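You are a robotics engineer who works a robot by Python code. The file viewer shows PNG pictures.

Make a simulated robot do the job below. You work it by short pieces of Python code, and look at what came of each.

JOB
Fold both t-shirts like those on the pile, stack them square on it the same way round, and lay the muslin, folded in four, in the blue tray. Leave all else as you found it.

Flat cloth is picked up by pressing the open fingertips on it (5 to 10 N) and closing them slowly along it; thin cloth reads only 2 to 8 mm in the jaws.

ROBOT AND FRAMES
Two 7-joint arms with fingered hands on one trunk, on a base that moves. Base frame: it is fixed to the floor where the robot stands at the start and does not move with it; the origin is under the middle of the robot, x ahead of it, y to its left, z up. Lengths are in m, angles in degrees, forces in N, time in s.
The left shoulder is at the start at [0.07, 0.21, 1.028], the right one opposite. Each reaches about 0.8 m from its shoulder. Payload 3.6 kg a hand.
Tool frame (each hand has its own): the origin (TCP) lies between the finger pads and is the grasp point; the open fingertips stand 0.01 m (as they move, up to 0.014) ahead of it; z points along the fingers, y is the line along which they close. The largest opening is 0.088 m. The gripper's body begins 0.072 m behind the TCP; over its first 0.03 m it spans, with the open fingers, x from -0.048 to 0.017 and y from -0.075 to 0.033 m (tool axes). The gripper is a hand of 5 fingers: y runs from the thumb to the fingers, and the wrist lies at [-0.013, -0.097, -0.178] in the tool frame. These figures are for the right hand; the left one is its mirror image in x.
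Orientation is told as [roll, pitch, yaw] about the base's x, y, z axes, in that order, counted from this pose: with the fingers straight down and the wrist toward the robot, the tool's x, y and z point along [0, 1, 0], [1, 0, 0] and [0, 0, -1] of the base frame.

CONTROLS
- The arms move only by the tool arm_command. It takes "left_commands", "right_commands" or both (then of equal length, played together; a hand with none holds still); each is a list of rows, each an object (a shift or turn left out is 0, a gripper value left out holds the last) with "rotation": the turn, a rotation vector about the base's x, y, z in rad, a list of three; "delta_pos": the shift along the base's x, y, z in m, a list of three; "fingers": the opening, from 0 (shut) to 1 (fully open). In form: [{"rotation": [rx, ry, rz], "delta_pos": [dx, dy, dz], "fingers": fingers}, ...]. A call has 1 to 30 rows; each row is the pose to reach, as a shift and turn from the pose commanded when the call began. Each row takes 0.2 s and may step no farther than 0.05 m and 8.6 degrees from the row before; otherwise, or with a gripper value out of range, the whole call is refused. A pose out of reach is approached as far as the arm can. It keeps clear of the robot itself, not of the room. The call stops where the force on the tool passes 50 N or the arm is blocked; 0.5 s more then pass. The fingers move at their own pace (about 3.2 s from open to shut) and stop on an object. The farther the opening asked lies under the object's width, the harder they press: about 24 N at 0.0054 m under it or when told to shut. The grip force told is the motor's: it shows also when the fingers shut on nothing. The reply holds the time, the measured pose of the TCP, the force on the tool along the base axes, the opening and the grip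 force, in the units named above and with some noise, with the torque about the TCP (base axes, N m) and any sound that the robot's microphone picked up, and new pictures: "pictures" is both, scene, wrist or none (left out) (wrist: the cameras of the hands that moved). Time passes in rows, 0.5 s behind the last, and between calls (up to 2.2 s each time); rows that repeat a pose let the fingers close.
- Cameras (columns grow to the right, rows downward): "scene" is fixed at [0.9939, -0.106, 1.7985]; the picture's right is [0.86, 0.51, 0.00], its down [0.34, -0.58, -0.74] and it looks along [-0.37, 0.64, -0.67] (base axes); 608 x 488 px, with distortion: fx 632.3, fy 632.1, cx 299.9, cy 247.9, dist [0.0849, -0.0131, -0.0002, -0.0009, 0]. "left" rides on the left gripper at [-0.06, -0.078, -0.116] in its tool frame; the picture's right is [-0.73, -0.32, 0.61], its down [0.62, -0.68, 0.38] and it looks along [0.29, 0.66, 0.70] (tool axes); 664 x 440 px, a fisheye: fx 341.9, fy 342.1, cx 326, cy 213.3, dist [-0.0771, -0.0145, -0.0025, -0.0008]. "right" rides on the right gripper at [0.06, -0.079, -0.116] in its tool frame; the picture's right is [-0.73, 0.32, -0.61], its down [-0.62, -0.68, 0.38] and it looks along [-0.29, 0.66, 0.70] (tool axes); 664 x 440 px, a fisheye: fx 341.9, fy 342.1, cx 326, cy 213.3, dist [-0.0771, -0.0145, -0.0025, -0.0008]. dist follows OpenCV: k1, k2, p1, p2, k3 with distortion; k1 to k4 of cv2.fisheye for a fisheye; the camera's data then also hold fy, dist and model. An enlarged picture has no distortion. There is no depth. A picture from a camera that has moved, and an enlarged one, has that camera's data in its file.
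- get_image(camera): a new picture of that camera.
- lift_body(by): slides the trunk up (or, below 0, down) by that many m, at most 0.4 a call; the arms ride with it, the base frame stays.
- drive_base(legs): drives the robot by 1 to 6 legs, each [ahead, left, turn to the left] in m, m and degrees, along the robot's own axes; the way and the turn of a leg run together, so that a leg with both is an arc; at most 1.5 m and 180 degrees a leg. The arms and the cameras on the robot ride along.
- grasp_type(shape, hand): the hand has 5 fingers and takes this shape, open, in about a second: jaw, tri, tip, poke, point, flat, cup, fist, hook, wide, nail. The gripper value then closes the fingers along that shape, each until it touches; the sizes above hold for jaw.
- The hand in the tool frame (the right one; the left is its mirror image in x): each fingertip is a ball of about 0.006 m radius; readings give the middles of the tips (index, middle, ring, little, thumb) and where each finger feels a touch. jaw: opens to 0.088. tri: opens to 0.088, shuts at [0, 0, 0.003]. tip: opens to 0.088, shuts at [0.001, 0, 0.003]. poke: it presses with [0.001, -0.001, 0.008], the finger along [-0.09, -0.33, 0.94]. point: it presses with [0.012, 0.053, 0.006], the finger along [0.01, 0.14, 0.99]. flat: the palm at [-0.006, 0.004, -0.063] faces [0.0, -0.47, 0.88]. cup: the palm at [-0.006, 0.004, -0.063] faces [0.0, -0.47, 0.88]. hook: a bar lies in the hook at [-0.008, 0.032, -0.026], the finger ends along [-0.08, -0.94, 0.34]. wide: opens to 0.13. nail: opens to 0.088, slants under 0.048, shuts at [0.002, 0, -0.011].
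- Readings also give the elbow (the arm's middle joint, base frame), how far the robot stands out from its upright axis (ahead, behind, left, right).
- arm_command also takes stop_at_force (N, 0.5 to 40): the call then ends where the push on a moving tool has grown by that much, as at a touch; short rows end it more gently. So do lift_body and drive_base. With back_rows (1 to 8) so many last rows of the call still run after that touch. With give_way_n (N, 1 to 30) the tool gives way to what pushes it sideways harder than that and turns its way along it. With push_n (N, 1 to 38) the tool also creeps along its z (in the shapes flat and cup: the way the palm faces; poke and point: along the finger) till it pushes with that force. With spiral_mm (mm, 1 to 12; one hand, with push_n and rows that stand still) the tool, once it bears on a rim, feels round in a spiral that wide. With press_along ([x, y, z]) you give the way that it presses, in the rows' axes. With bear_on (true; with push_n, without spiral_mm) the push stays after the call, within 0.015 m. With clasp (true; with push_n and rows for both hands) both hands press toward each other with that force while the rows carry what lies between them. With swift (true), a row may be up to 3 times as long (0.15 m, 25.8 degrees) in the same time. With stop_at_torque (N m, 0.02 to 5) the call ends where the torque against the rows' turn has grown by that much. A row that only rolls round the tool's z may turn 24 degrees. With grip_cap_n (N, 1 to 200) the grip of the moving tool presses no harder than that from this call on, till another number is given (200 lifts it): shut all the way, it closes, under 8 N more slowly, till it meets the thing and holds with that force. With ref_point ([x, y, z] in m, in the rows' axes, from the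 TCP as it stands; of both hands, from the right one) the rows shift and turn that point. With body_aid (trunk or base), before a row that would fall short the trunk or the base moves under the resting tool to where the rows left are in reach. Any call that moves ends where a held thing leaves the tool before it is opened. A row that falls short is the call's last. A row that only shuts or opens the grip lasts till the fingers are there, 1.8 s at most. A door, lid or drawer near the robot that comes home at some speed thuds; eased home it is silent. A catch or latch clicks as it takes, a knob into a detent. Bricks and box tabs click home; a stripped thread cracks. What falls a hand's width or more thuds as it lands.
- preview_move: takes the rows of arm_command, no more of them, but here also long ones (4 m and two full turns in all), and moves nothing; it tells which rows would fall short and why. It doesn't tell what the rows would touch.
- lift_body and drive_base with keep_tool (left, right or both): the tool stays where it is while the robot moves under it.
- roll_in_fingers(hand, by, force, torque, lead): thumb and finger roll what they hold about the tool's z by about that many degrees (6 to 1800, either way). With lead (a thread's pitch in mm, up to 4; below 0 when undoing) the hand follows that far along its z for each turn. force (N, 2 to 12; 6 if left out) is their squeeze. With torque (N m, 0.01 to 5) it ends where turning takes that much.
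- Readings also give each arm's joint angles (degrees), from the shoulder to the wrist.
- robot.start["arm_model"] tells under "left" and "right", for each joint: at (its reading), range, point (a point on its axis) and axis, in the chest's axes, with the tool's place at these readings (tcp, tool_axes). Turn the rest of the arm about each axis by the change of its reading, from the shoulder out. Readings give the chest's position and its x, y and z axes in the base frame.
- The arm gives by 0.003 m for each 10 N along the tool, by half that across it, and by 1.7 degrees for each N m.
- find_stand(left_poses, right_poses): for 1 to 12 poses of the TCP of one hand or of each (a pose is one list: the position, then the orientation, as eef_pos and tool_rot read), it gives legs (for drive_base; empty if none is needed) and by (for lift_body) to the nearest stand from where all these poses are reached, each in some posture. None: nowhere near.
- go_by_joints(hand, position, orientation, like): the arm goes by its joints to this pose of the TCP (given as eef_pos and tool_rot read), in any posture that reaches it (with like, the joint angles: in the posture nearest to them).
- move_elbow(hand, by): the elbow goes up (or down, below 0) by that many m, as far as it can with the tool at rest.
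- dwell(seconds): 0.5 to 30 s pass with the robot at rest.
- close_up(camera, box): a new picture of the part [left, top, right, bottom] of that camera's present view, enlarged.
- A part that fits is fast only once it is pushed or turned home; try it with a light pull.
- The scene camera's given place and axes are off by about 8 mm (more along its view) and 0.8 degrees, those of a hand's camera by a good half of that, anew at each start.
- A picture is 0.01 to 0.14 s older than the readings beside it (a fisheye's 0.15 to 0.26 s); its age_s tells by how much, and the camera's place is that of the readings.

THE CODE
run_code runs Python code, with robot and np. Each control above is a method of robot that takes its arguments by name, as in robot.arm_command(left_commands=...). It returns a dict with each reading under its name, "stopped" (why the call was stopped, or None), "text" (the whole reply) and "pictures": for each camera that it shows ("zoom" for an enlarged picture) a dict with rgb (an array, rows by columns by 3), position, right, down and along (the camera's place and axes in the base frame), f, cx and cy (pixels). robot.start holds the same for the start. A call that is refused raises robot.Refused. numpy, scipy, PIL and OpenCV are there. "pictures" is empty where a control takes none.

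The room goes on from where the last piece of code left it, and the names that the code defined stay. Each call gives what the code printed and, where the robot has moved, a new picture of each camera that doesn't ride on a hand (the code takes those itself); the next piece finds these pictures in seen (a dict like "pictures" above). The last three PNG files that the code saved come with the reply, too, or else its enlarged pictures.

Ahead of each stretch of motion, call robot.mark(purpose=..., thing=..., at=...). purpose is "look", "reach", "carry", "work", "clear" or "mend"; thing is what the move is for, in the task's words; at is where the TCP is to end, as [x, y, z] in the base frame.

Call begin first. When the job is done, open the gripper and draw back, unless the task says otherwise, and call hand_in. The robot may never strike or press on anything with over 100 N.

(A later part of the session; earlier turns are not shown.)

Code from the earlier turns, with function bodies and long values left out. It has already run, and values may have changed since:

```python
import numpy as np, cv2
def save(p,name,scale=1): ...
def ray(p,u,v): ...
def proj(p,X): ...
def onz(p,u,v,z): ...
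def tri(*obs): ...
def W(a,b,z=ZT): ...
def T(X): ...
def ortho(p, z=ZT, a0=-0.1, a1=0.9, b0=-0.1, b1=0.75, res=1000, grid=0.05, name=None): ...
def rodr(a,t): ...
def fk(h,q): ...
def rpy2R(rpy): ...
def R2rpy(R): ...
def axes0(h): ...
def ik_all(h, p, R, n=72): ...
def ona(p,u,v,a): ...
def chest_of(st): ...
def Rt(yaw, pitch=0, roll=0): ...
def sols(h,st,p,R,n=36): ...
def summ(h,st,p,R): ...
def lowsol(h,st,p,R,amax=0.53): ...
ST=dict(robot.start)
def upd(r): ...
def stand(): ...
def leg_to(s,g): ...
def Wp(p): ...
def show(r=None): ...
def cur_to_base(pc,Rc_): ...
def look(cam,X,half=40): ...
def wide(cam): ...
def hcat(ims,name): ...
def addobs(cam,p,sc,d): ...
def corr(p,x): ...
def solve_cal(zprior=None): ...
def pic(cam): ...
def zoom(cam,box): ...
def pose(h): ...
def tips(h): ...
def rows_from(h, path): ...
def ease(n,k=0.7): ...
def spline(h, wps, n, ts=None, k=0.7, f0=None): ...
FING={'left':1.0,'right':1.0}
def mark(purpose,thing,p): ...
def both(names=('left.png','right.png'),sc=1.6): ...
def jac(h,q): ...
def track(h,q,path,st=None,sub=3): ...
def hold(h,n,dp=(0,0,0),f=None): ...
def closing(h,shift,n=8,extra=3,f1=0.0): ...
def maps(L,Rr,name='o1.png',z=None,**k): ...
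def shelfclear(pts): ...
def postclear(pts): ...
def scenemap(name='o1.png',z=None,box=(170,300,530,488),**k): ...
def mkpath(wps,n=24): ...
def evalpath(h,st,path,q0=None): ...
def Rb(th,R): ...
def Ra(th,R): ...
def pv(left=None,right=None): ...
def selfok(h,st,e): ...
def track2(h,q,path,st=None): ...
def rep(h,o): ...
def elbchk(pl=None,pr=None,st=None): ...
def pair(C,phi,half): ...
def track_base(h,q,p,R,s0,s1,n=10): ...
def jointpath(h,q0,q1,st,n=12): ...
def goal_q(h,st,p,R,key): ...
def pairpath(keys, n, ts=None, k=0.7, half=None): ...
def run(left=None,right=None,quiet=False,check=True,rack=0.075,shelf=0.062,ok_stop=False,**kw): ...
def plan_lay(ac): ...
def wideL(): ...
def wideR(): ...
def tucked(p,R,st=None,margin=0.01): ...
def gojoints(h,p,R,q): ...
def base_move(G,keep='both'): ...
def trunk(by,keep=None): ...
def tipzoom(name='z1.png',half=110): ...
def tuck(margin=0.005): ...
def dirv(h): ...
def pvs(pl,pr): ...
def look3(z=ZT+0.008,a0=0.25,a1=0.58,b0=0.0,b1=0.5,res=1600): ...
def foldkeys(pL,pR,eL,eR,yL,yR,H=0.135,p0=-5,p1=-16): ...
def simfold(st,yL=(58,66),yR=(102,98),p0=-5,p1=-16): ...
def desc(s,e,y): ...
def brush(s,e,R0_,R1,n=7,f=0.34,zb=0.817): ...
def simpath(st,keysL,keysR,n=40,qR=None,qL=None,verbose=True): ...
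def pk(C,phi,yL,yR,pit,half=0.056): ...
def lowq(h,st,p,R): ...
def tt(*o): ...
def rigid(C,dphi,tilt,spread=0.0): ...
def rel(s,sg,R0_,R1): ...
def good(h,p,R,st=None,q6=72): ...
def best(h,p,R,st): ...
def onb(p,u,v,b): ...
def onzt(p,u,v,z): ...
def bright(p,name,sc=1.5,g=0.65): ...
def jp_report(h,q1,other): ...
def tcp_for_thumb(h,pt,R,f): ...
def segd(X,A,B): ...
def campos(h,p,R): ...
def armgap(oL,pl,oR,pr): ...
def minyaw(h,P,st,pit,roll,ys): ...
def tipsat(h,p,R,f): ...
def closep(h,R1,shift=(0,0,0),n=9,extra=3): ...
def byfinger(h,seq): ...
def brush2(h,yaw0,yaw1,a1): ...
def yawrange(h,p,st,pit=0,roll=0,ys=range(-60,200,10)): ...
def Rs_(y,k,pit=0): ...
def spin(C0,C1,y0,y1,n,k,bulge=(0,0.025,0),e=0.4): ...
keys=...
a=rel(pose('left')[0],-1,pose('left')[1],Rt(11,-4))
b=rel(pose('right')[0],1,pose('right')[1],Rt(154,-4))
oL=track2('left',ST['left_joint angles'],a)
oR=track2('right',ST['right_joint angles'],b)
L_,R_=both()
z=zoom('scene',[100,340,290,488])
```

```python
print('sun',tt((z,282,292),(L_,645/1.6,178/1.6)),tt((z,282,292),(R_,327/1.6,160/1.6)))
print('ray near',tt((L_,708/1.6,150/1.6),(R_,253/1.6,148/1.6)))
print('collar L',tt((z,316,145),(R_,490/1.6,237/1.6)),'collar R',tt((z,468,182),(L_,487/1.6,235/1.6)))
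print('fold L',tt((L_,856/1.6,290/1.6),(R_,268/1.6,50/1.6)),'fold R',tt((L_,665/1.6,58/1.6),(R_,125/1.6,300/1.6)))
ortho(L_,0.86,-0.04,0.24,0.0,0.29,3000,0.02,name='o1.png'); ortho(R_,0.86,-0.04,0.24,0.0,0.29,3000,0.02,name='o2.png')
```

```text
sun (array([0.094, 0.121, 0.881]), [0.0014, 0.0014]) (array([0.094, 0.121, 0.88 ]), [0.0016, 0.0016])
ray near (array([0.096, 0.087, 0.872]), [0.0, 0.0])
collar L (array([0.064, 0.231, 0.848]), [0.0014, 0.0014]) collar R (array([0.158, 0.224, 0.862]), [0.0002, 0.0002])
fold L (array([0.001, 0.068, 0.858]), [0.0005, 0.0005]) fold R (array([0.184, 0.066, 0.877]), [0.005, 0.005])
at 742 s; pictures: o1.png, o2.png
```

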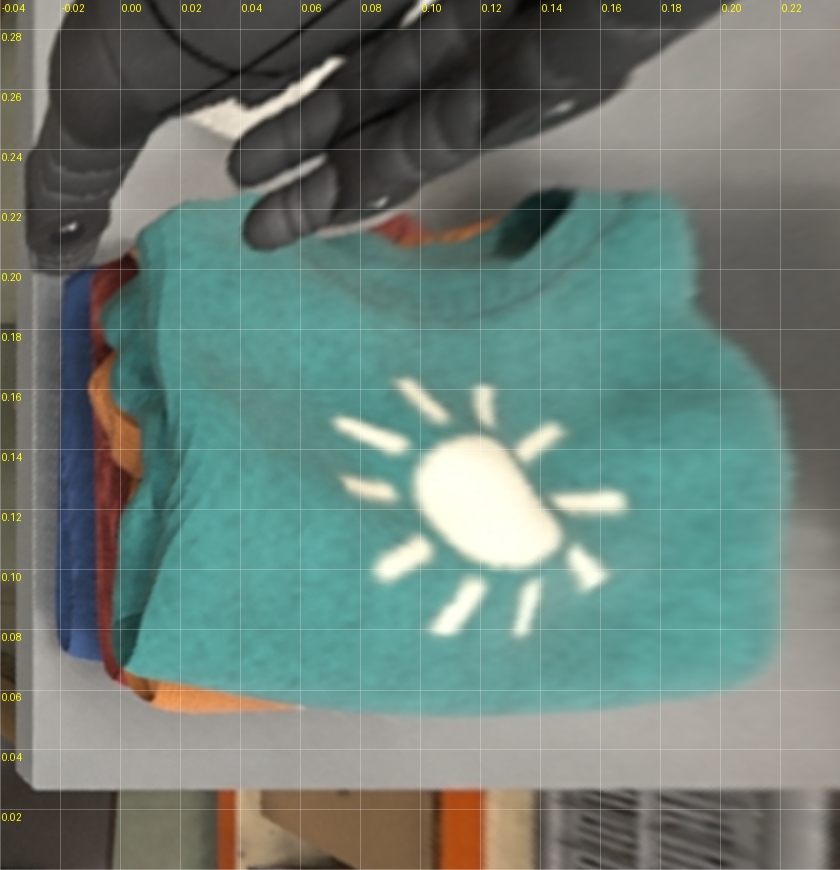

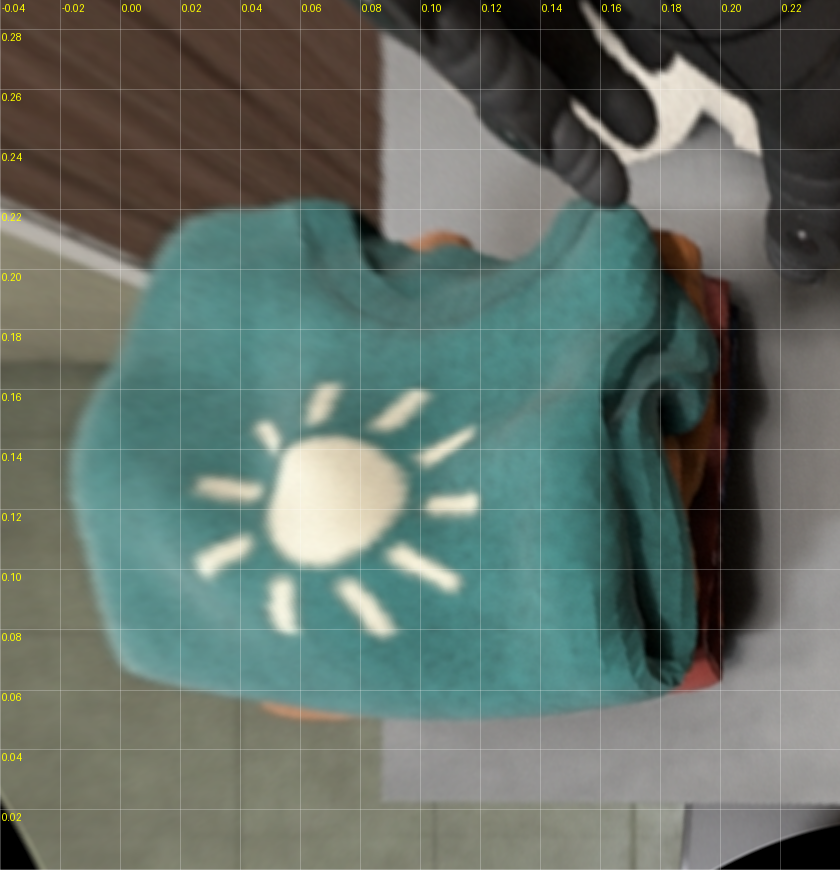

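```python
mark('reach','teal t-shirt',np.array([0.11,0.115,0.87]))
r=upd(robot.grasp_type(shape='flat',hand='right')); FING['right']=1.0
p,R=pose('right'); tl=(tips('right')-p)@R; print(np.round(tl,3))
n=np.array([0,-0.47,0.88]); n/=np.linalg.norm(n); palm=np.array([-0.006,0.004,-0.063]); print('above palm plane',np.round(-(tl-palm)@n,3))
Rp=Rt(160,-27); pp=np.array([0.14,0.098,0.915]); P=pp-Rp@palm; print(P,np.round(P+tl@Rp.T,3),campos('right',P,Rp))
b=spline('right',[(P+np.array([0.035,0.02,0.035]),Rt(157,-18),None),(P,Rp,None),(P-np.array([0,0,0.05]),Rp,None)],14)
oR=track2('right',ST['right_joint angles'],b); rep('right',oR); print(pvs(None,b))
print([round(float((x[0]+tl@x[1].T)[:,2].min()),3) for x in b])
L_,R_=both()
```

```text
[[ 0.009  0.079 -0.017]
 [-0.009  0.084 -0.01 ]
 [-0.027  0.08  -0.017]
 [-0.045  0.06  -0.027]
 [ 0.038  0.044 -0.037]]
above palm plane [-0.005 -0.009 -0.005 -0.005 -0.004]
[0.11442044 0.10092513 0.85705063] [[0.053 0.114 0.908]
 [0.051 0.133 0.905]
 [0.064 0.148 0.908]
 [0.091 0.157 0.908]
 [0.081 0.073 0.91 ]] [0.20953068 0.00245717 0.92454213]
  right shelf 0.190 rack 0.176 q6 -57 q4 52..87 flags [] end [  10    4  -32   52   94  -43 -109] [ 0.36 -0.16  1.1 ]
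every row is in reach
[0.94, 0.94, 0.94, 0.939, 0.936, 0.933, 0.929, 0.925, 0.919, 0.912, 0.901, 0.883, 0.866, 0.855]
at 743 s; pictures: scene, left.png, right.png
```

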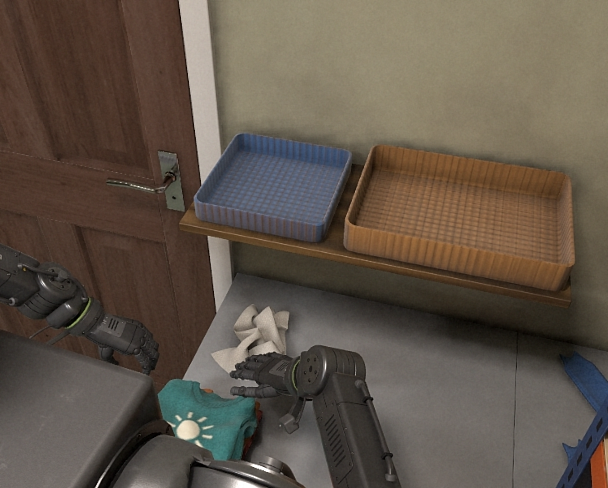

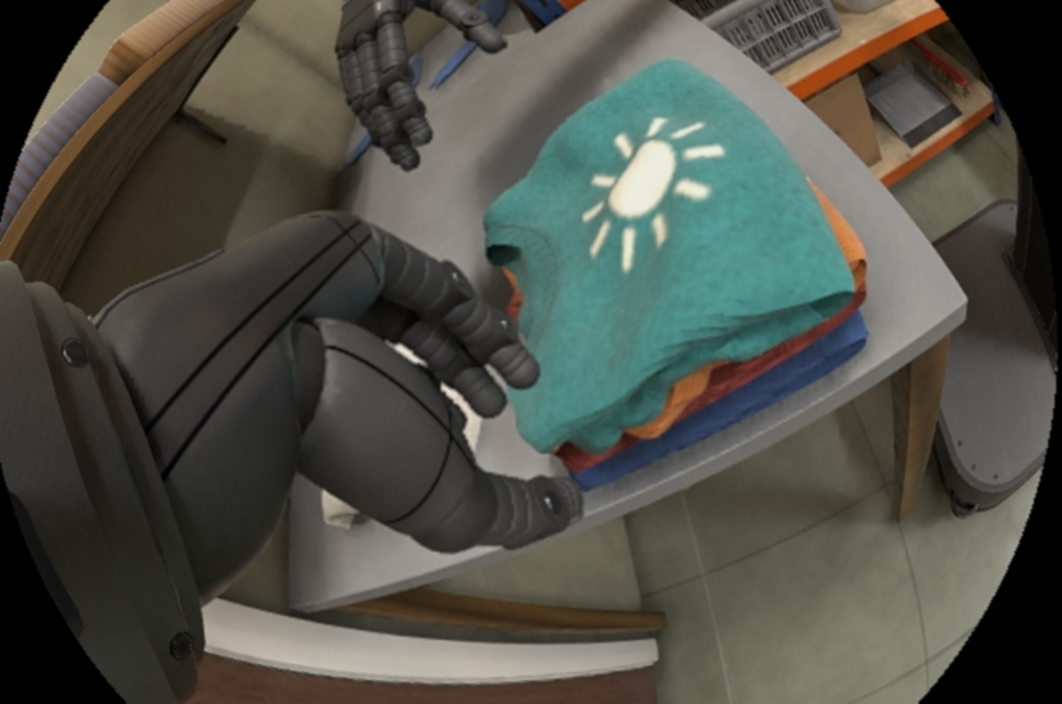

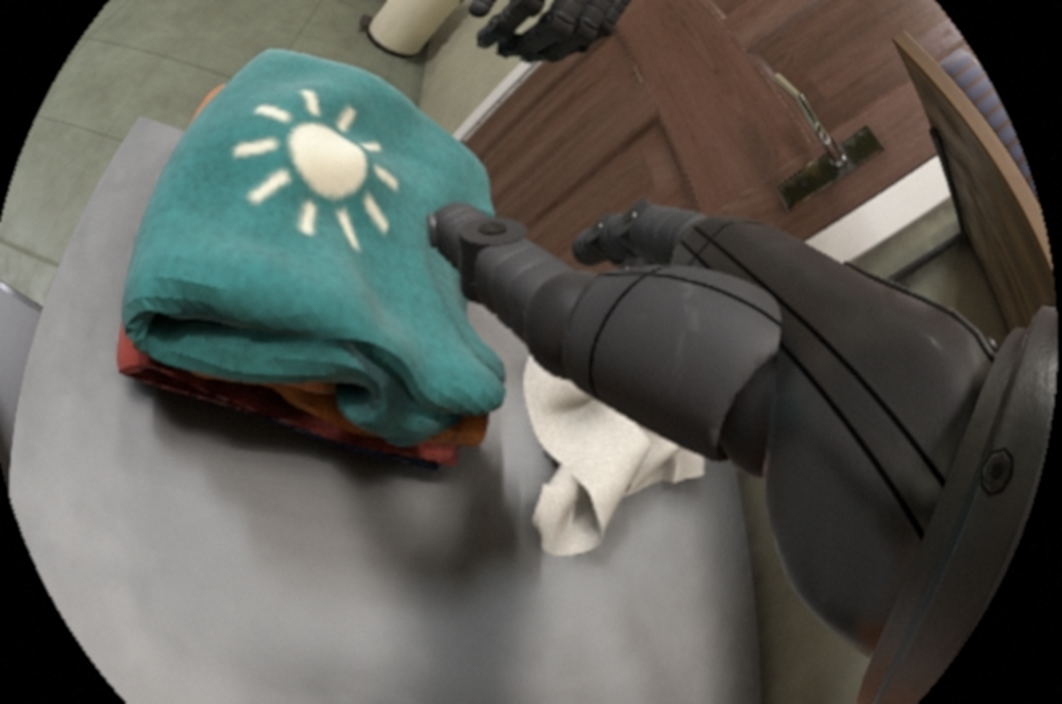

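```python
b=spline('right',[(P+np.array([0.035,0.02,0.035]),Rt(157,-18),None),(P,Rp,None),(P-np.array([0,0,0.025]),Rp,None)],12)
r=run(right=b,quiet=True)
mark('work','teal t-shirt',P-np.array([0,0,0.07]))
p,R=pose('right'); b=[(p-np.array([0,0,0.005*i]),R,None) for i in range(1,10)]
r=run(right=b,stop_at_force=8,ok_stop=True); print(np.round(tips('right'),3))
L_=pic('left'); save(L_,'left.png',1.6)
p,R=pose('right')
b=spline('right',[(p+np.array([0,0,0.045]),None,None),(np.array([0.17,0.13,0.90]),Rt(150,-22),None)],10)
mark('clear','teal t-shirt',b[-1][0])
r=run(right=b)
L_,R_=both(('left2.png','right.png'))
```

```text
stopped: stopped in row 9 (right hand): the force on the tool changed by as much as was asked; the commanded pose now lies on the row's line, as far along as the tool got t 748.9
left [-0.0244  0.1726  0.9233] [-0.1 -3.7 11.2] F [ 0.   0.  -1.2] w 0.0298 g 0.0 elb [-0.26  0.03  1.32] q [  76   44 -130   85  -18   17   79]
right [0.1135 0.1013 0.7927] [ -0.2 -27.6 160.1] F [ 1.6 -2.1  6.3] w 0.0806 g 0.1 elb [ 0.34 -0.16  1.1 ] q [  11    2  -28   46   97  -45 -116]
stand [ 0.127 -0.293 85.8    1.395] out [0.51, 0.27, 0.49, 0.28]
[[0.052 0.113 0.851]
 [0.049 0.134 0.848]
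 [0.063 0.149 0.848]
 [0.09  0.159 0.849]
 [0.08  0.077 0.849]]
stopped: None t 751.9
left [-0.0243  0.1728  0.9234] [-0.1 -3.7 11.2] F [ 0.1  0.2 -1.1] w 0.0298 g 0.1 elb [-0.26  0.03  1.32] q [  76   45 -130   85  -18   17   79]
right [0.1708 0.1297 0.899 ] [  0.3 -21.6 150.1] F [ 1.4 -0.5  0.1] w 0.0806 g 0.1 elb [ 0.43 -0.2   1.1 ] q [  4  19 -33  87  69 -39 -63]
stand [ 0.127 -0.293 85.8    1.395] out [0.51, 0.27, 0.49, 0.37]
at 752 s; pictures: scene, left.png, left2.png, right.png
```

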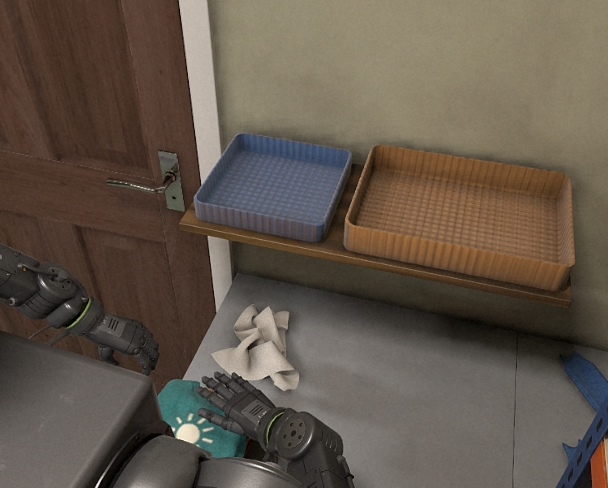

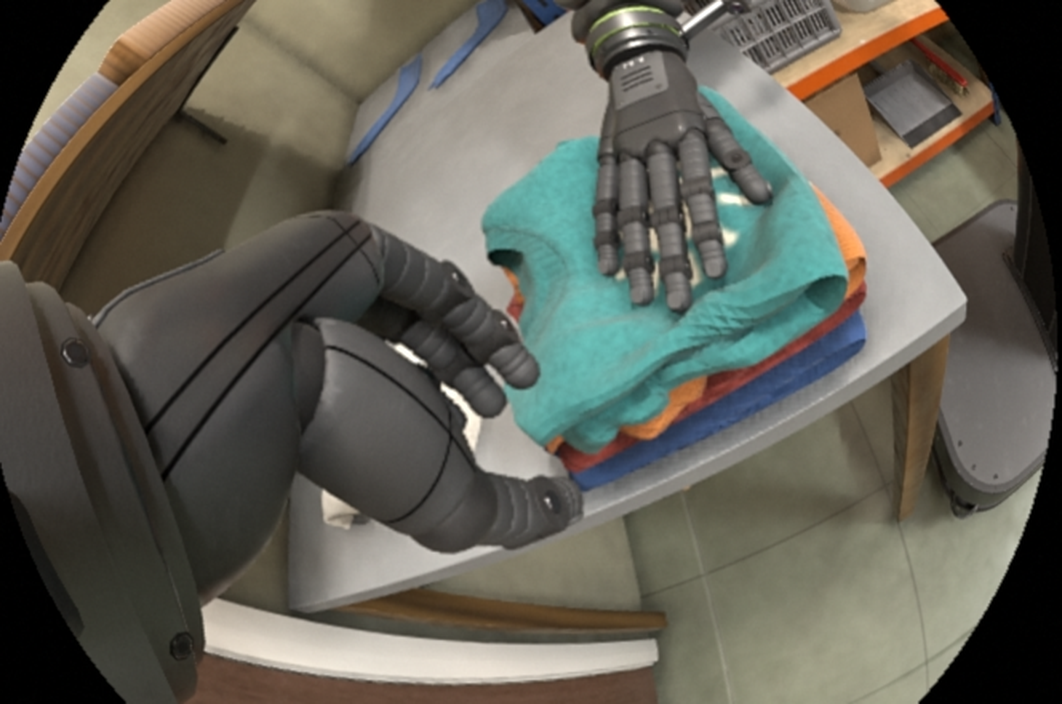

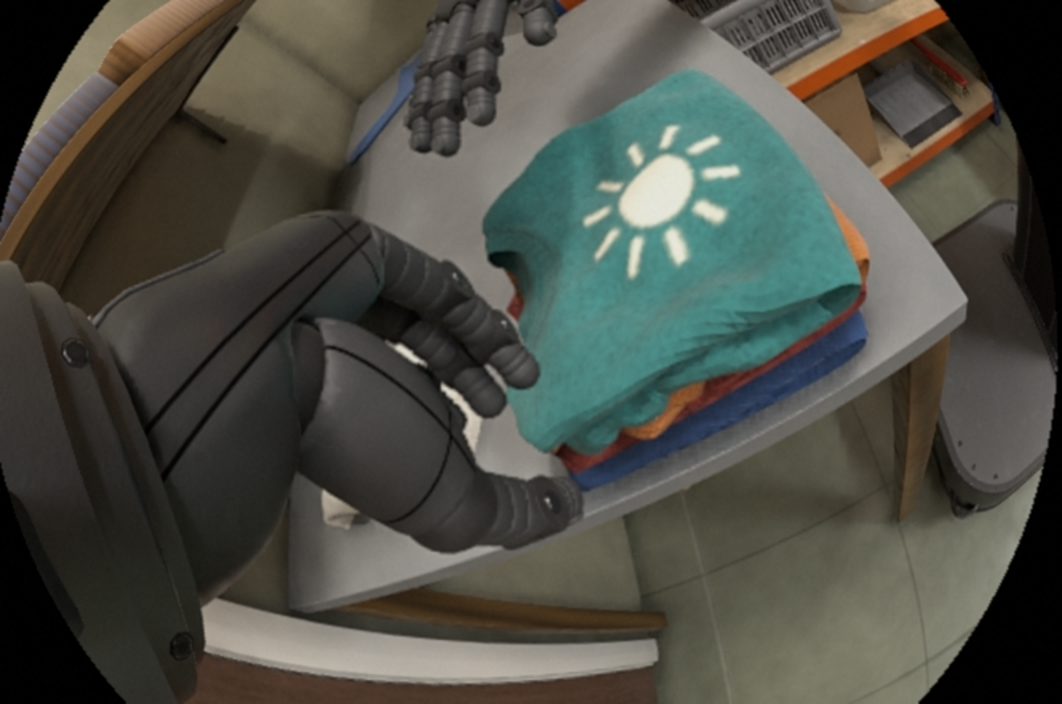

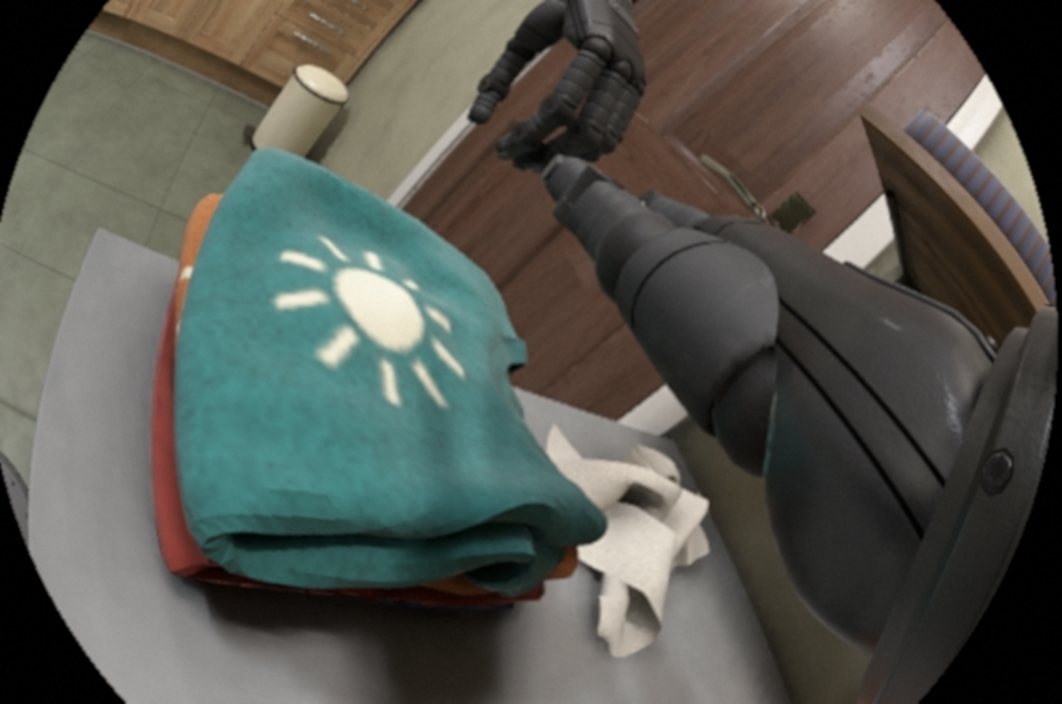

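```python
print('sun',tt((L_,657/1.6,191/1.6),(R_,380/1.6,310/1.6)))
zs=zoom('scene',[200,292,315,402]); bright(zs,'z1.png',2.0,0.9)
zr=zoom('right',[325,250,465,420]); bright(zr,'z2.png',1.5,1.3)
```

```text
sun (array([0.095, 0.118, 0.869]), [0.0001, 0.0001])
at 752 s; pictures: z1.png, z2.png
```

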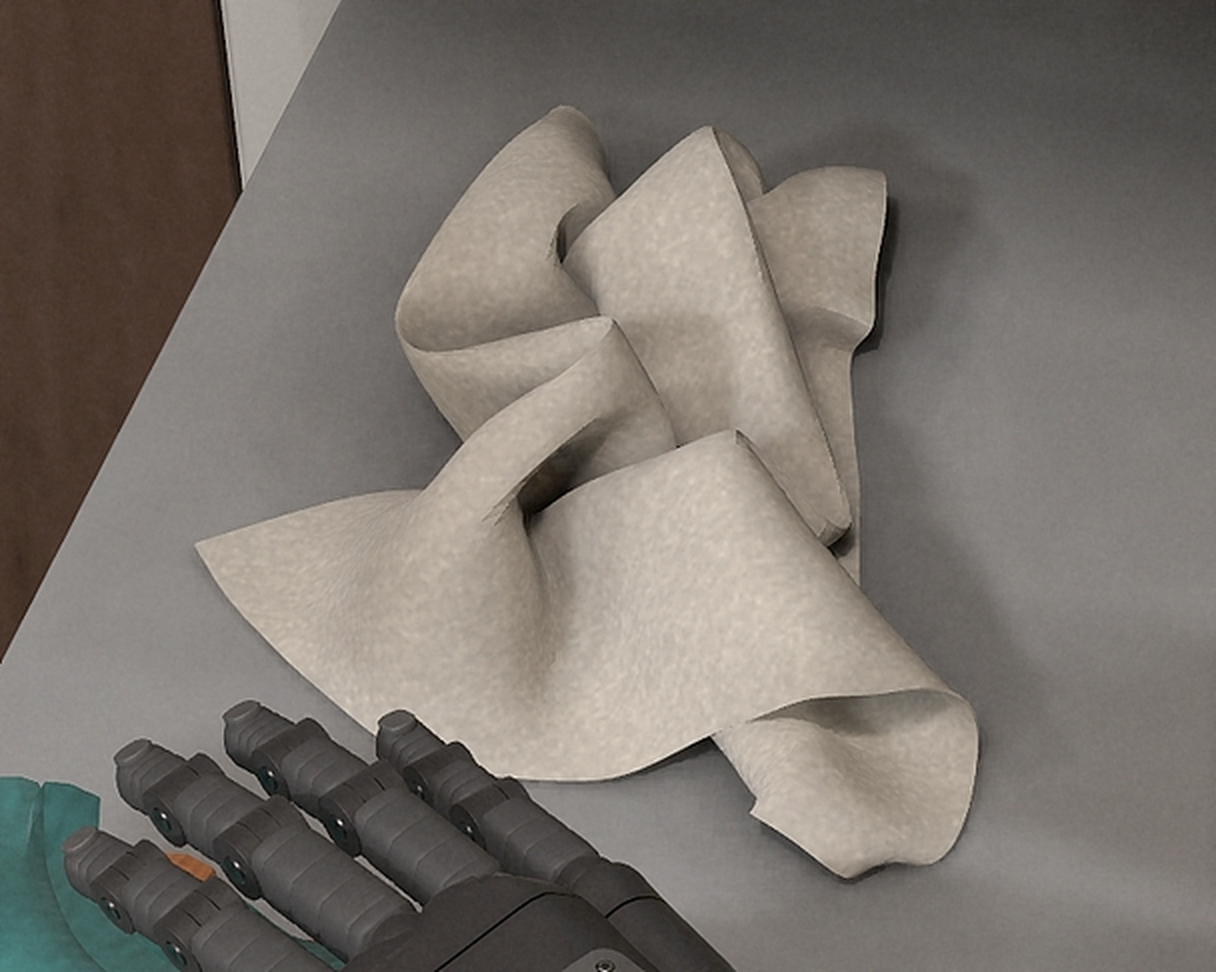

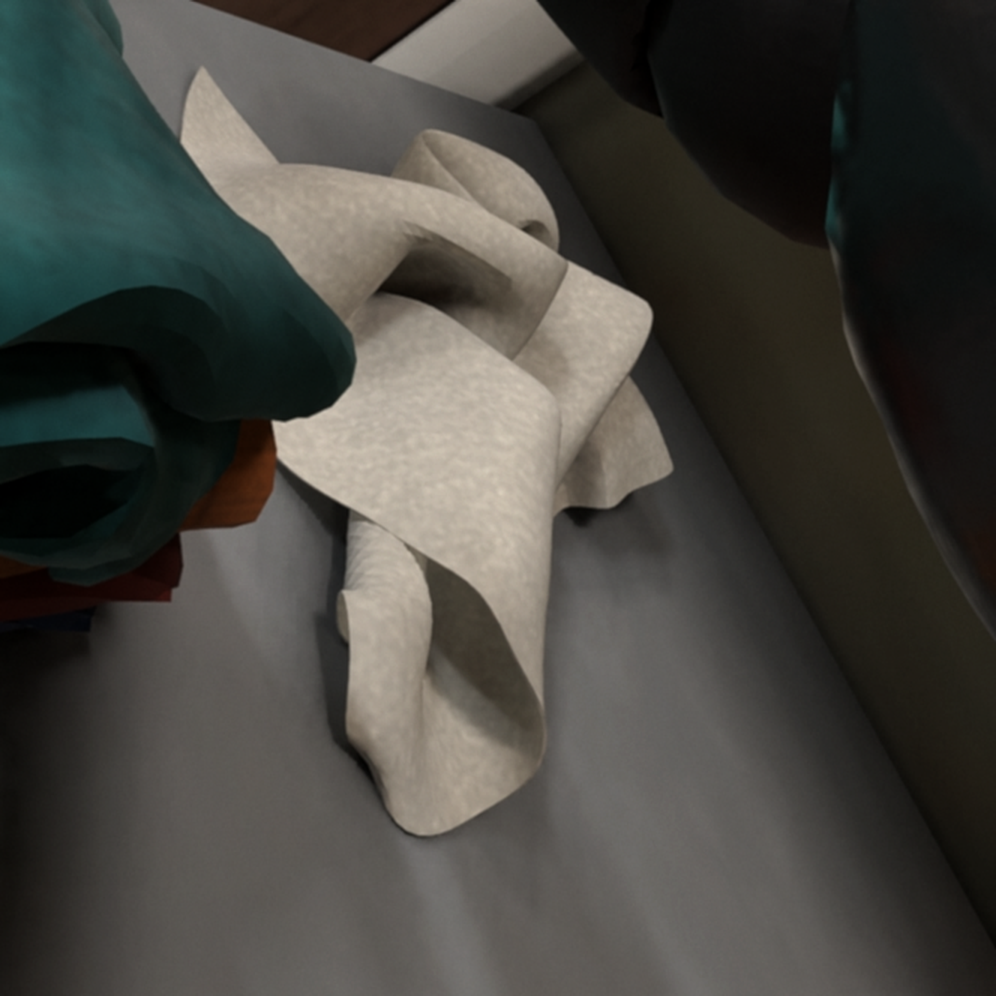

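```python
def tz(a,b): return tt((zs,a[0]/2,a[1]/2),(zr,b[0]/1.5,b[1]/1.5))
for n,a_,b_ in (('A',(197,545),(202,67)),('C',(885,172),(672,470)),('peak',(612,320),(567,262)),('peak2',(710,127),(650,305)),('peak3',(737,432),(558,400)),('notch',(752,812),(343,638)),('notch2',(758,796),(346,592)),('e1',(850,878),(350,740)),('e2',(935,862),(420,835)),('e3',(975,720),(545,740)),('e4',(900,690),(480,595)),('e5',(760,718),(385,528)),('Dtip',(565,106),(555,220)),('Dl',(398,320),(428,132))):
    print(n,tz(a_,b_))
ortho(zs,0.79,0.0,0.28,0.24,0.54,3200,0.02,name='o1.png')
```

```text
A (array([0.037, 0.347, 0.783]), [0.0008, 0.0008])
C (array([0.161, 0.482, 0.802]), [0.0022, 0.0022])
peak (array([0.122, 0.393, 0.837]), [0.0012, 0.0012])
peak2 (array([0.124, 0.463, 0.827]), [0.0017, 0.0017])
peak3 (array([0.154, 0.381, 0.822]), [0.0002, 0.0002])
notch (array([0.186, 0.307, 0.788]), [0.0055, 0.0055])
notch2 (array([0.182, 0.312, 0.789]), [0.0014, 0.0014])
e1 (array([0.207, 0.298, 0.787]), [0.0019, 0.0019])
e2 (array([0.224, 0.304, 0.792]), [0.0023, 0.0023])
e3 (array([0.221, 0.331, 0.808]), [0.002, 0.002])
e4 (array([0.198, 0.338, 0.803]), [0.0069, 0.0069])
e5 (array([0.174, 0.328, 0.794]), [0.0016, 0.0016])
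Dtip (array([0.083, 0.476, 0.809]), [0.002, 0.002])
Dl (array([0.07 , 0.396, 0.817]), [0.0014, 0.0014])
at 752 s; pictures: o1.png
```

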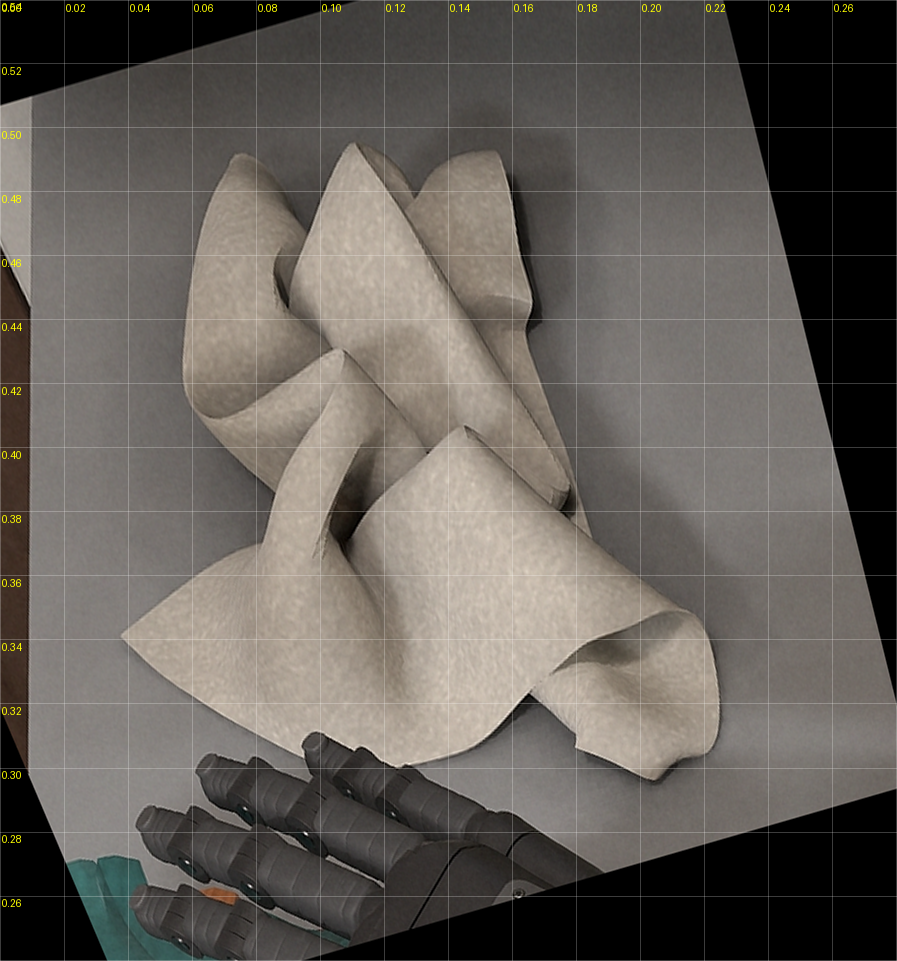

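```python
st=stand(); RA=Rt(18,-3); fA=0.37
PA=tcp_for_thumb('left',(0.033,0.341,0.788),RA,fA); print(PA,np.round(tipsat('left',PA,RA,fA),3))
for tz in (1.31,1.29,1.27,1.25):
    s=st[:3]+(tz,)
    qL=track2('left',ST['left_joint angles'],[pose('left')+(None,)]*3,st=s)[-1][0]; qR=track2('right',ST['right_joint angles'],[pose('right')+(None,)]*3,st=s)[-1][0]
    a=spline('left',[(np.array([-0.005,0.275,0.885]),Rt(15,-6),fA),(PA+np.array([-0.003,-0.003,0.035]),RA,fA),(PA,RA,fA)],16)
    b=spline('right',[(np.array([0.27,0.10,0.915]),Rt(128,-24),None),(np.array([0.41,0.07,0.89]),Rt(98,-25),None)],16)
    print(tz); rep('left',track2('left',qL,a,st=s)); rep('right',track2('right',qR,b,st=s))
```

```text
[0.05436012 0.34794032 0.79117979] [[0.077 0.35  0.79 ]
 [0.073 0.364 0.789]
 [0.069 0.377 0.792]
 [0.033 0.341 0.789]]
1.31
  left shelf 0.112 rack 0.659 q6 17 q4 20..96 flags [(11, 'X'), (12, 'X'), (13, 'X'), (14, 'X'), (15, 'X')] end [  64    9 -129   20   -2   43   82] [-0.08  0.06  1.16]
  right shelf 0.268 rack 0.165 q6 -47 q4 105..122 flags [] end [-33  18   7 120  36 -27 -20] [ 0.43 -0.38  1.05]
1.29
  left shelf 0.111 rack 0.661 q6 18 q4 18..99 flags [(12, 'X'), (13, 'X'), (14, 'X'), (15, 'X')] end [  64    9 -126   18   -6   46   84] [-0.08  0.06  1.14]
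  right shelf 0.268 rack 0.171 q6 -50 q4 109..126 flags [] end [-33  18   8 124  34 -30 -17] [ 0.43 -0.38  1.03]
1.27
  left shelf 0.113 rack 0.659 q6 19 q4 19..101 flags [(13, 'X'), (14, 'X'), (15, 'X')] end [  65    9 -122   19  -12   45   87] [-0.08  0.06  1.13]
  right shelf 0.268 rack 0.176 q6 -53 q4 112..130 flags [] end [-33  19   9 128  33 -34 -14] [ 0.44 -0.38  1.01]
1.25
  left shelf 0.115 rack 0.661 q6 21 q4 18..104 flags [(14, 'X'), (15, 'X')] end [  66    9 -117   18  -18   47   89] [-0.08  0.07  1.11]
  right shelf 0.268 rack 0.182 q6 -55 q4 115..133 flags [] end [-33  20  10 131  32 -37 -11] [ 0.44 -0.38  0.99]
at 752 s; pictures: none, as the robot has not moved
```

```python
NS=(0.242,-0.232,88.3)
for s3 in (st[:3],NS):
  for tz in (1.29,1.25,1.21):
    out=[]
    for y,ro in ((18,0),(18,8),(28,0),(28,8),(38,0),(38,8)):
        R=Rt(y,-3,ro); P=tcp_for_thumb('left',(0.033,0.340,0.788),R,fA)
        so=[x for x in sols('left',tuple(s3)+(tz,),P,R,90) if x[3]>3 and selfok('left',tuple(s3)+(tz,),x[2])]
        out.append((y,ro,int(max([x[1][3] for x in so])) if so else None))
    print(np.round(s3,2),tz,out)
R=Rt(28,-3,8); print(np.round(tipsat('left',tcp_for_thumb('left',(0.033,0.340,0.788),R,fA),R,fA),3))
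```

```text
[ 0.13 -0.29 85.8 ] 1.29 [(18, 0, None), (18, 8, None), (28, 0, None), (28, 8, 22), (38, 0, None), (38, 8, 33)]
[ 0.13 -0.29 85.8 ] 1.25 [(18, 0, None), (18, 8, 35), (28, 0, 26), (28, 8, 43), (38, 0, 37), (38, 8, 48)]
[ 0.13 -0.29 85.8 ] 1.21 [(18, 0, 32), (18, 8, 48), (28, 0, 43), (28, 8, 54), (38, 0, 50), (38, 8, 58)]
[ 0.24 -0.23 88.3 ] 1.29 [(18, 0, 32), (18, 8, 48), (28, 0, 42), (28, 8, 54), (38, 0, 50), (38, 8, 59)]
[ 0.24 -0.23 88.3 ] 1.25 [(18, 0, 48), (18, 8, 59), (28, 0, 55), (28, 8, 64), (38, 0, 61), (38, 8, 69)]
[ 0.24 -0.23 88.3 ] 1.21 [(18, 0, 58), (18, 8, 68), (28, 0, 64), (28, 8, 72), (38, 0, 69), (38, 8, 76)]
[[0.075 0.357 0.79 ]
 [0.069 0.369 0.791]
 [0.062 0.381 0.796]
 [0.033 0.34  0.789]]
at 752 s; pictures: none, as the robot has not moved
```

```python
b=spline('right',[(np.array([0.25,0.085,0.912]),Rt(115,-24),None),(np.array([0.325,0.02,0.915]),Rt(72,-26),None)],14)
o=track2('right',ST['right_joint angles'],b); rep('right',o)
mark('reach','muslin',np.array([0.325,0.02,0.915]))
r=run(right=b,quiet=True)
r=upd(robot.grasp_type(shape='jaw',hand='right')); FING['right']=1.0; show(r)
assert T(ST['right_elbow'])[0]<0.415
mark('reach','muslin',PA)
r=base_move(NS,keep=None); show(r)
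L_,R_=both()
```

```text
right shelf 0.271 rack 0.185 q6 -37 q4 88..113 flags [(9, 'J18'), (10, 'J27'), (11, 'J18')] end [-40  -3 -10 113 -67 -23  67] [ 0.31 -0.41  1.14]
  right shelf 0.271 rack 0.185 q6 -37 q4 88..113 flags [(9, 'J18'), (10, 'J27'), (11, 'J18')] end [-40  -3 -10 113 -67 -23  67] [ 0.31 -0.41  1.14]
Traceback (most recent call last):
  File "code330", line 5, in <module>
    r=run(right=b,quiet=True)
  File "code62", line 13, in run
    rep(h,o); raise RuntimeError('clearance gate: '+h)
              ^^^^^^^^^^^^^^^^^^^^^^^^^^^^^^^^^^^^^^^^
RuntimeError: clearance gate: right
at 752 s; pictures: none, as the robot has not moved
```

```python
for P1,R1 in (((0.325,0.04,0.92),Rt(85,-15)),((0.32,0.06,0.92),Rt(78,-15)),((0.32,0.08,0.92),Rt(75,-18))):
    b=spline('right',[(np.array([0.25,0.10,0.912]),Rt(118,-19),None),(np.array(P1),R1,None)],14)
    o=track2('right',ST['right_joint angles'],b); rep('right',o)
```

```text
right shelf 0.268 rack 0.185 q6 -38 q4 87..118 flags [] end [-34  -1  -4 118 -10 -32   8] [ 0.32 -0.39  1.12]
  right shelf 0.269 rack 0.185 q6 -39 q4 88..116 flags [] end [-29   2 -11 116 -28 -39  31] [ 0.34 -0.37  1.11]
  right shelf 0.270 rack 0.184 q6 -39 q4 88..112 flags [] end [-26   4 -14 112 -37 -39  43] [ 0.35 -0.35  1.11]
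at 752 s; pictures: none, as the robot has not moved
```

```python
b=spline('right',[(np.array([0.25,0.10,0.912]),Rt(118,-19),None),(np.array([0.32,0.06,0.92]),Rt(78,-15),None)],14)
mark('reach','muslin',np.array([0.32,0.06,0.92]))
r=run(right=b,quiet=True)
r=upd(robot.grasp_type(shape='jaw',hand='right')); FING['right']=1.0; show(r)
assert T(ST['right_elbow'])[0]<0.415
mark('reach','muslin',PA)
r=base_move(NS,keep=None); show(r)
L_,R_=both()
```

```text
stopped: None t 756.2
left [-0.0246  0.1728  0.9233] [-0.1 -3.8 11.2] F [-0.3  0.5 -0.8] w 0.0298 g 0.0 elb [-0.26  0.03  1.32] q [  76   44 -130   85  -18   17   79]
right [0.3193 0.0597 0.9196] [  0.  -14.8  77.9] F [ 1.  -0.8  0. ] w 0.0819 g 0.1 elb [ 0.28 -0.37  1.12] q [-31  -9  -3 116 -19 -33  12]
stand [ 0.127 -0.293 85.8    1.395] out [0.51, 0.27, 0.49, 0.27]
stopped: None t 759.1
left [0.0704 0.2253 0.9231] [-0.1 -3.6 13.9] F [-0.4 -0.1 -0.6] w 0.0298 g 0.0 elb [-0.16  0.07  1.32] q [  76   44 -130   85  -18   17   79]
right [0.4196 0.1289 0.9192] [  0.1 -14.7  80.6] F [ 0.6 -0.4 -0.1] w 0.0864 g 0.0 elb [ 0.41 -0.3   1.12] q [-31  -6  -4 116 -21 -34  16]
stand [ 0.237 -0.232 88.5    1.395] out [0.51, 0.27, 0.49, 0.27]
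at 759 s; pictures: scene, left.png, right.png
```

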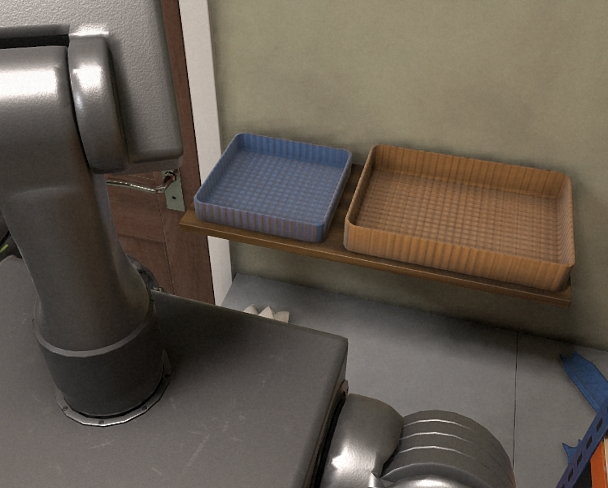

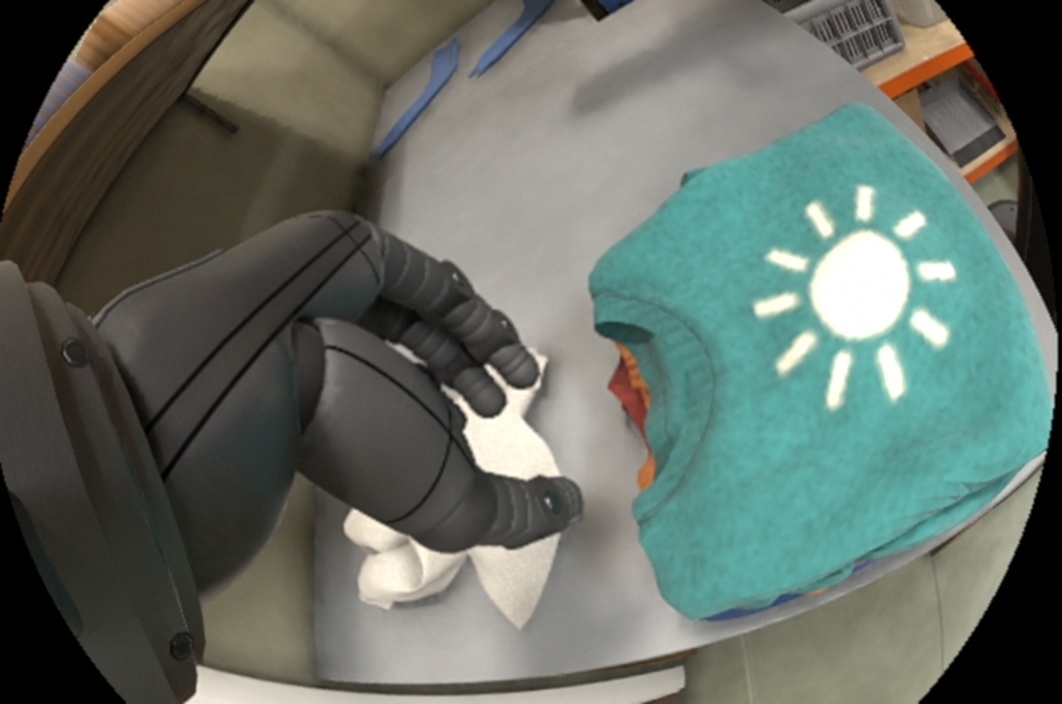

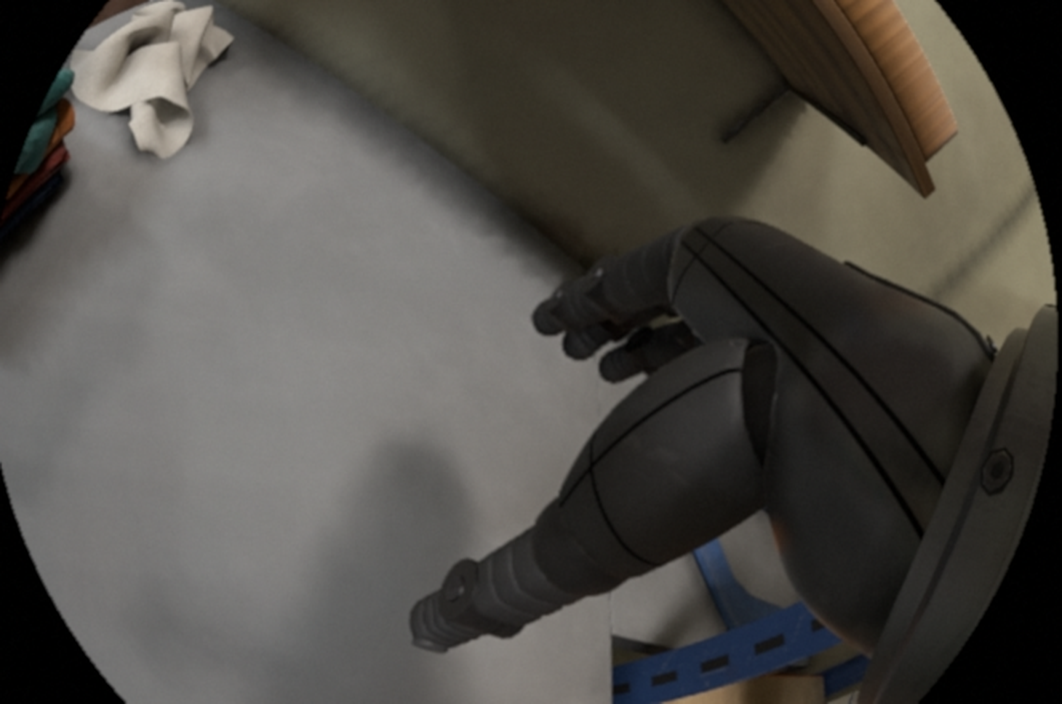

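```python
print('A',onzt(L_,521/1.6,628/1.6,0.784))
RA=Rt(18,-3,3); PA=tcp_for_thumb('left',(0.033,0.341,0.788),RA,fA)
mark('reach','muslin',PA)
trunk(-0.115,keep='both')
a=spline('left',[(np.array([0.058,0.30,0.885]),Rt(16,-4,1),fA),(PA+np.array([-0.002,-0.002,0.03]),RA,fA)],10)
o=track2('left',ST['left_joint angles'],a); rep('left',o)
r=run(left=a)
L_=pic('left'); save(L_,'left.png',1.6)
```

```text
A [0.036 0.347 0.784]
  left shelf 0.090 rack 0.601 q6 17 q4 53..100 flags [] end [  73   31 -125   53  -12   32   79] [-0.1   0.1   1.19]
stopped: None t 763.9
left [0.0524 0.3447 0.8196] [ 3.1 -2.9 18. ] F [-0.5  0.  -0.2] w 0.0315 g 0.1 elb [-0.11  0.1   1.18] q [  72   33 -120   55  -21   32   84]
right [0.4182 0.1279 0.9201] [  0.  -14.8  80.6] F [ 0.2 -0.8 -0.2] w 0.0864 g 0.1 elb [ 0.41 -0.3   1.  ] q [-31  -6  -8 138 -18 -57  10]
stand [ 0.237 -0.232 88.6    1.28 ] out [0.63, 0.27, 0.43, 0.27]
at 764 s; pictures: scene, left.png
```

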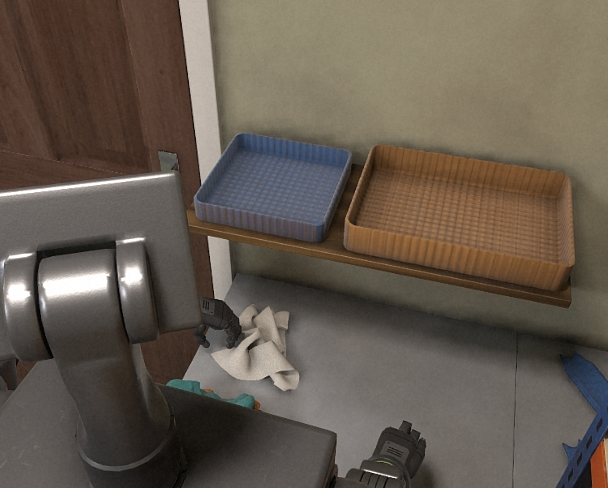

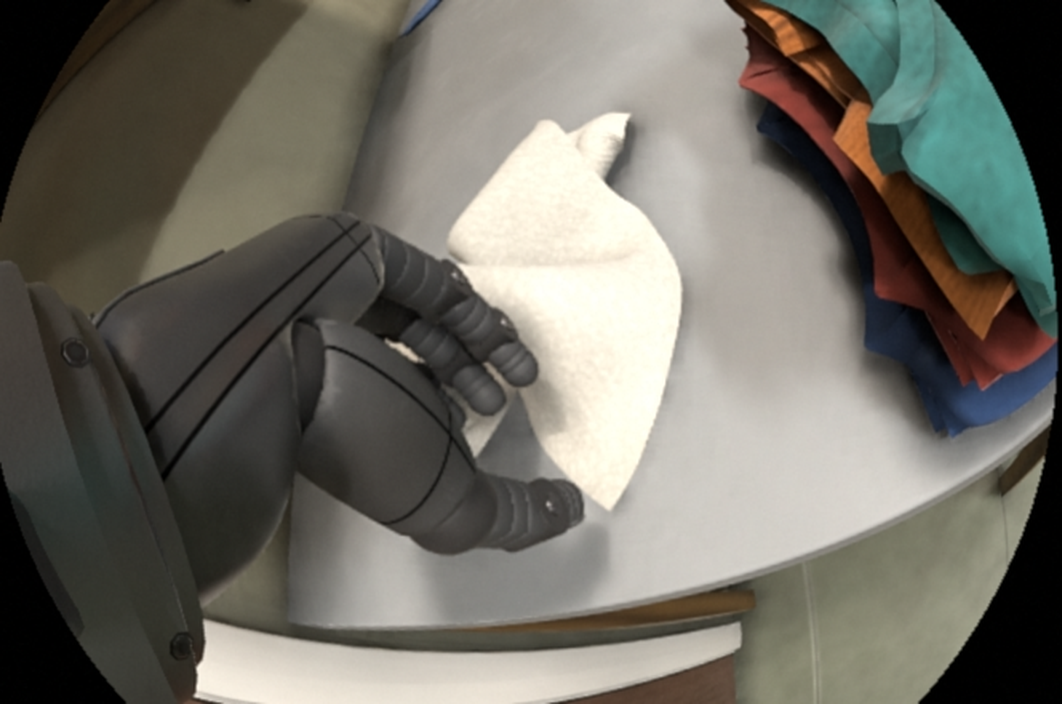

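```python
A_=onzt(L_,611/1.6,510/1.6,0.784); print(A_)
PA=tcp_for_thumb('left',(A_[0]-0.005,A_[1]-0.004,0.788),RA,fA); print(PA)
r=run(left=spline('left',[(np.array([PA[0],PA[1],0.796]),RA,None)],5),quiet=True)
r=run(left=hold('left',5,(0,0,-0.004)),push_n=5,press_along=[0,0,-1],check=False)
print(np.round(tips('left'),3))
L_=pic('left'); save(L_,'left.png',1.6)
```

```text
[0.033 0.344 0.784]
[0.0493926  0.34684082 0.79117705]
stopped: None t 766.6
left [0.0495 0.3479 0.7915] [ 3.2 -2.8 18.1] F [-0.2  0.4  5.3] w 0.0328 g 0.0 elb [-0.09  0.09  1.15] q [  66   29 -116   44  -19   36   79]
right [0.4184 0.1278 0.92  ] [  0.  -14.8  80.6] F [ 0.1 -0.8 -0.2] w 0.0864 g 0.0 elb [ 0.41 -0.3   1.  ] q [-31  -6  -8 138 -18 -57  10]
stand [ 0.237 -0.232 88.6    1.28 ] out [0.63, 0.27, 0.41, 0.27]
[[0.072 0.351 0.79 ]
 [0.068 0.363 0.79 ]
 [0.062 0.376 0.794]
 [0.061 0.388 0.805]
 [0.027 0.34  0.788]]
at 767 s; pictures: scene, left.png
```

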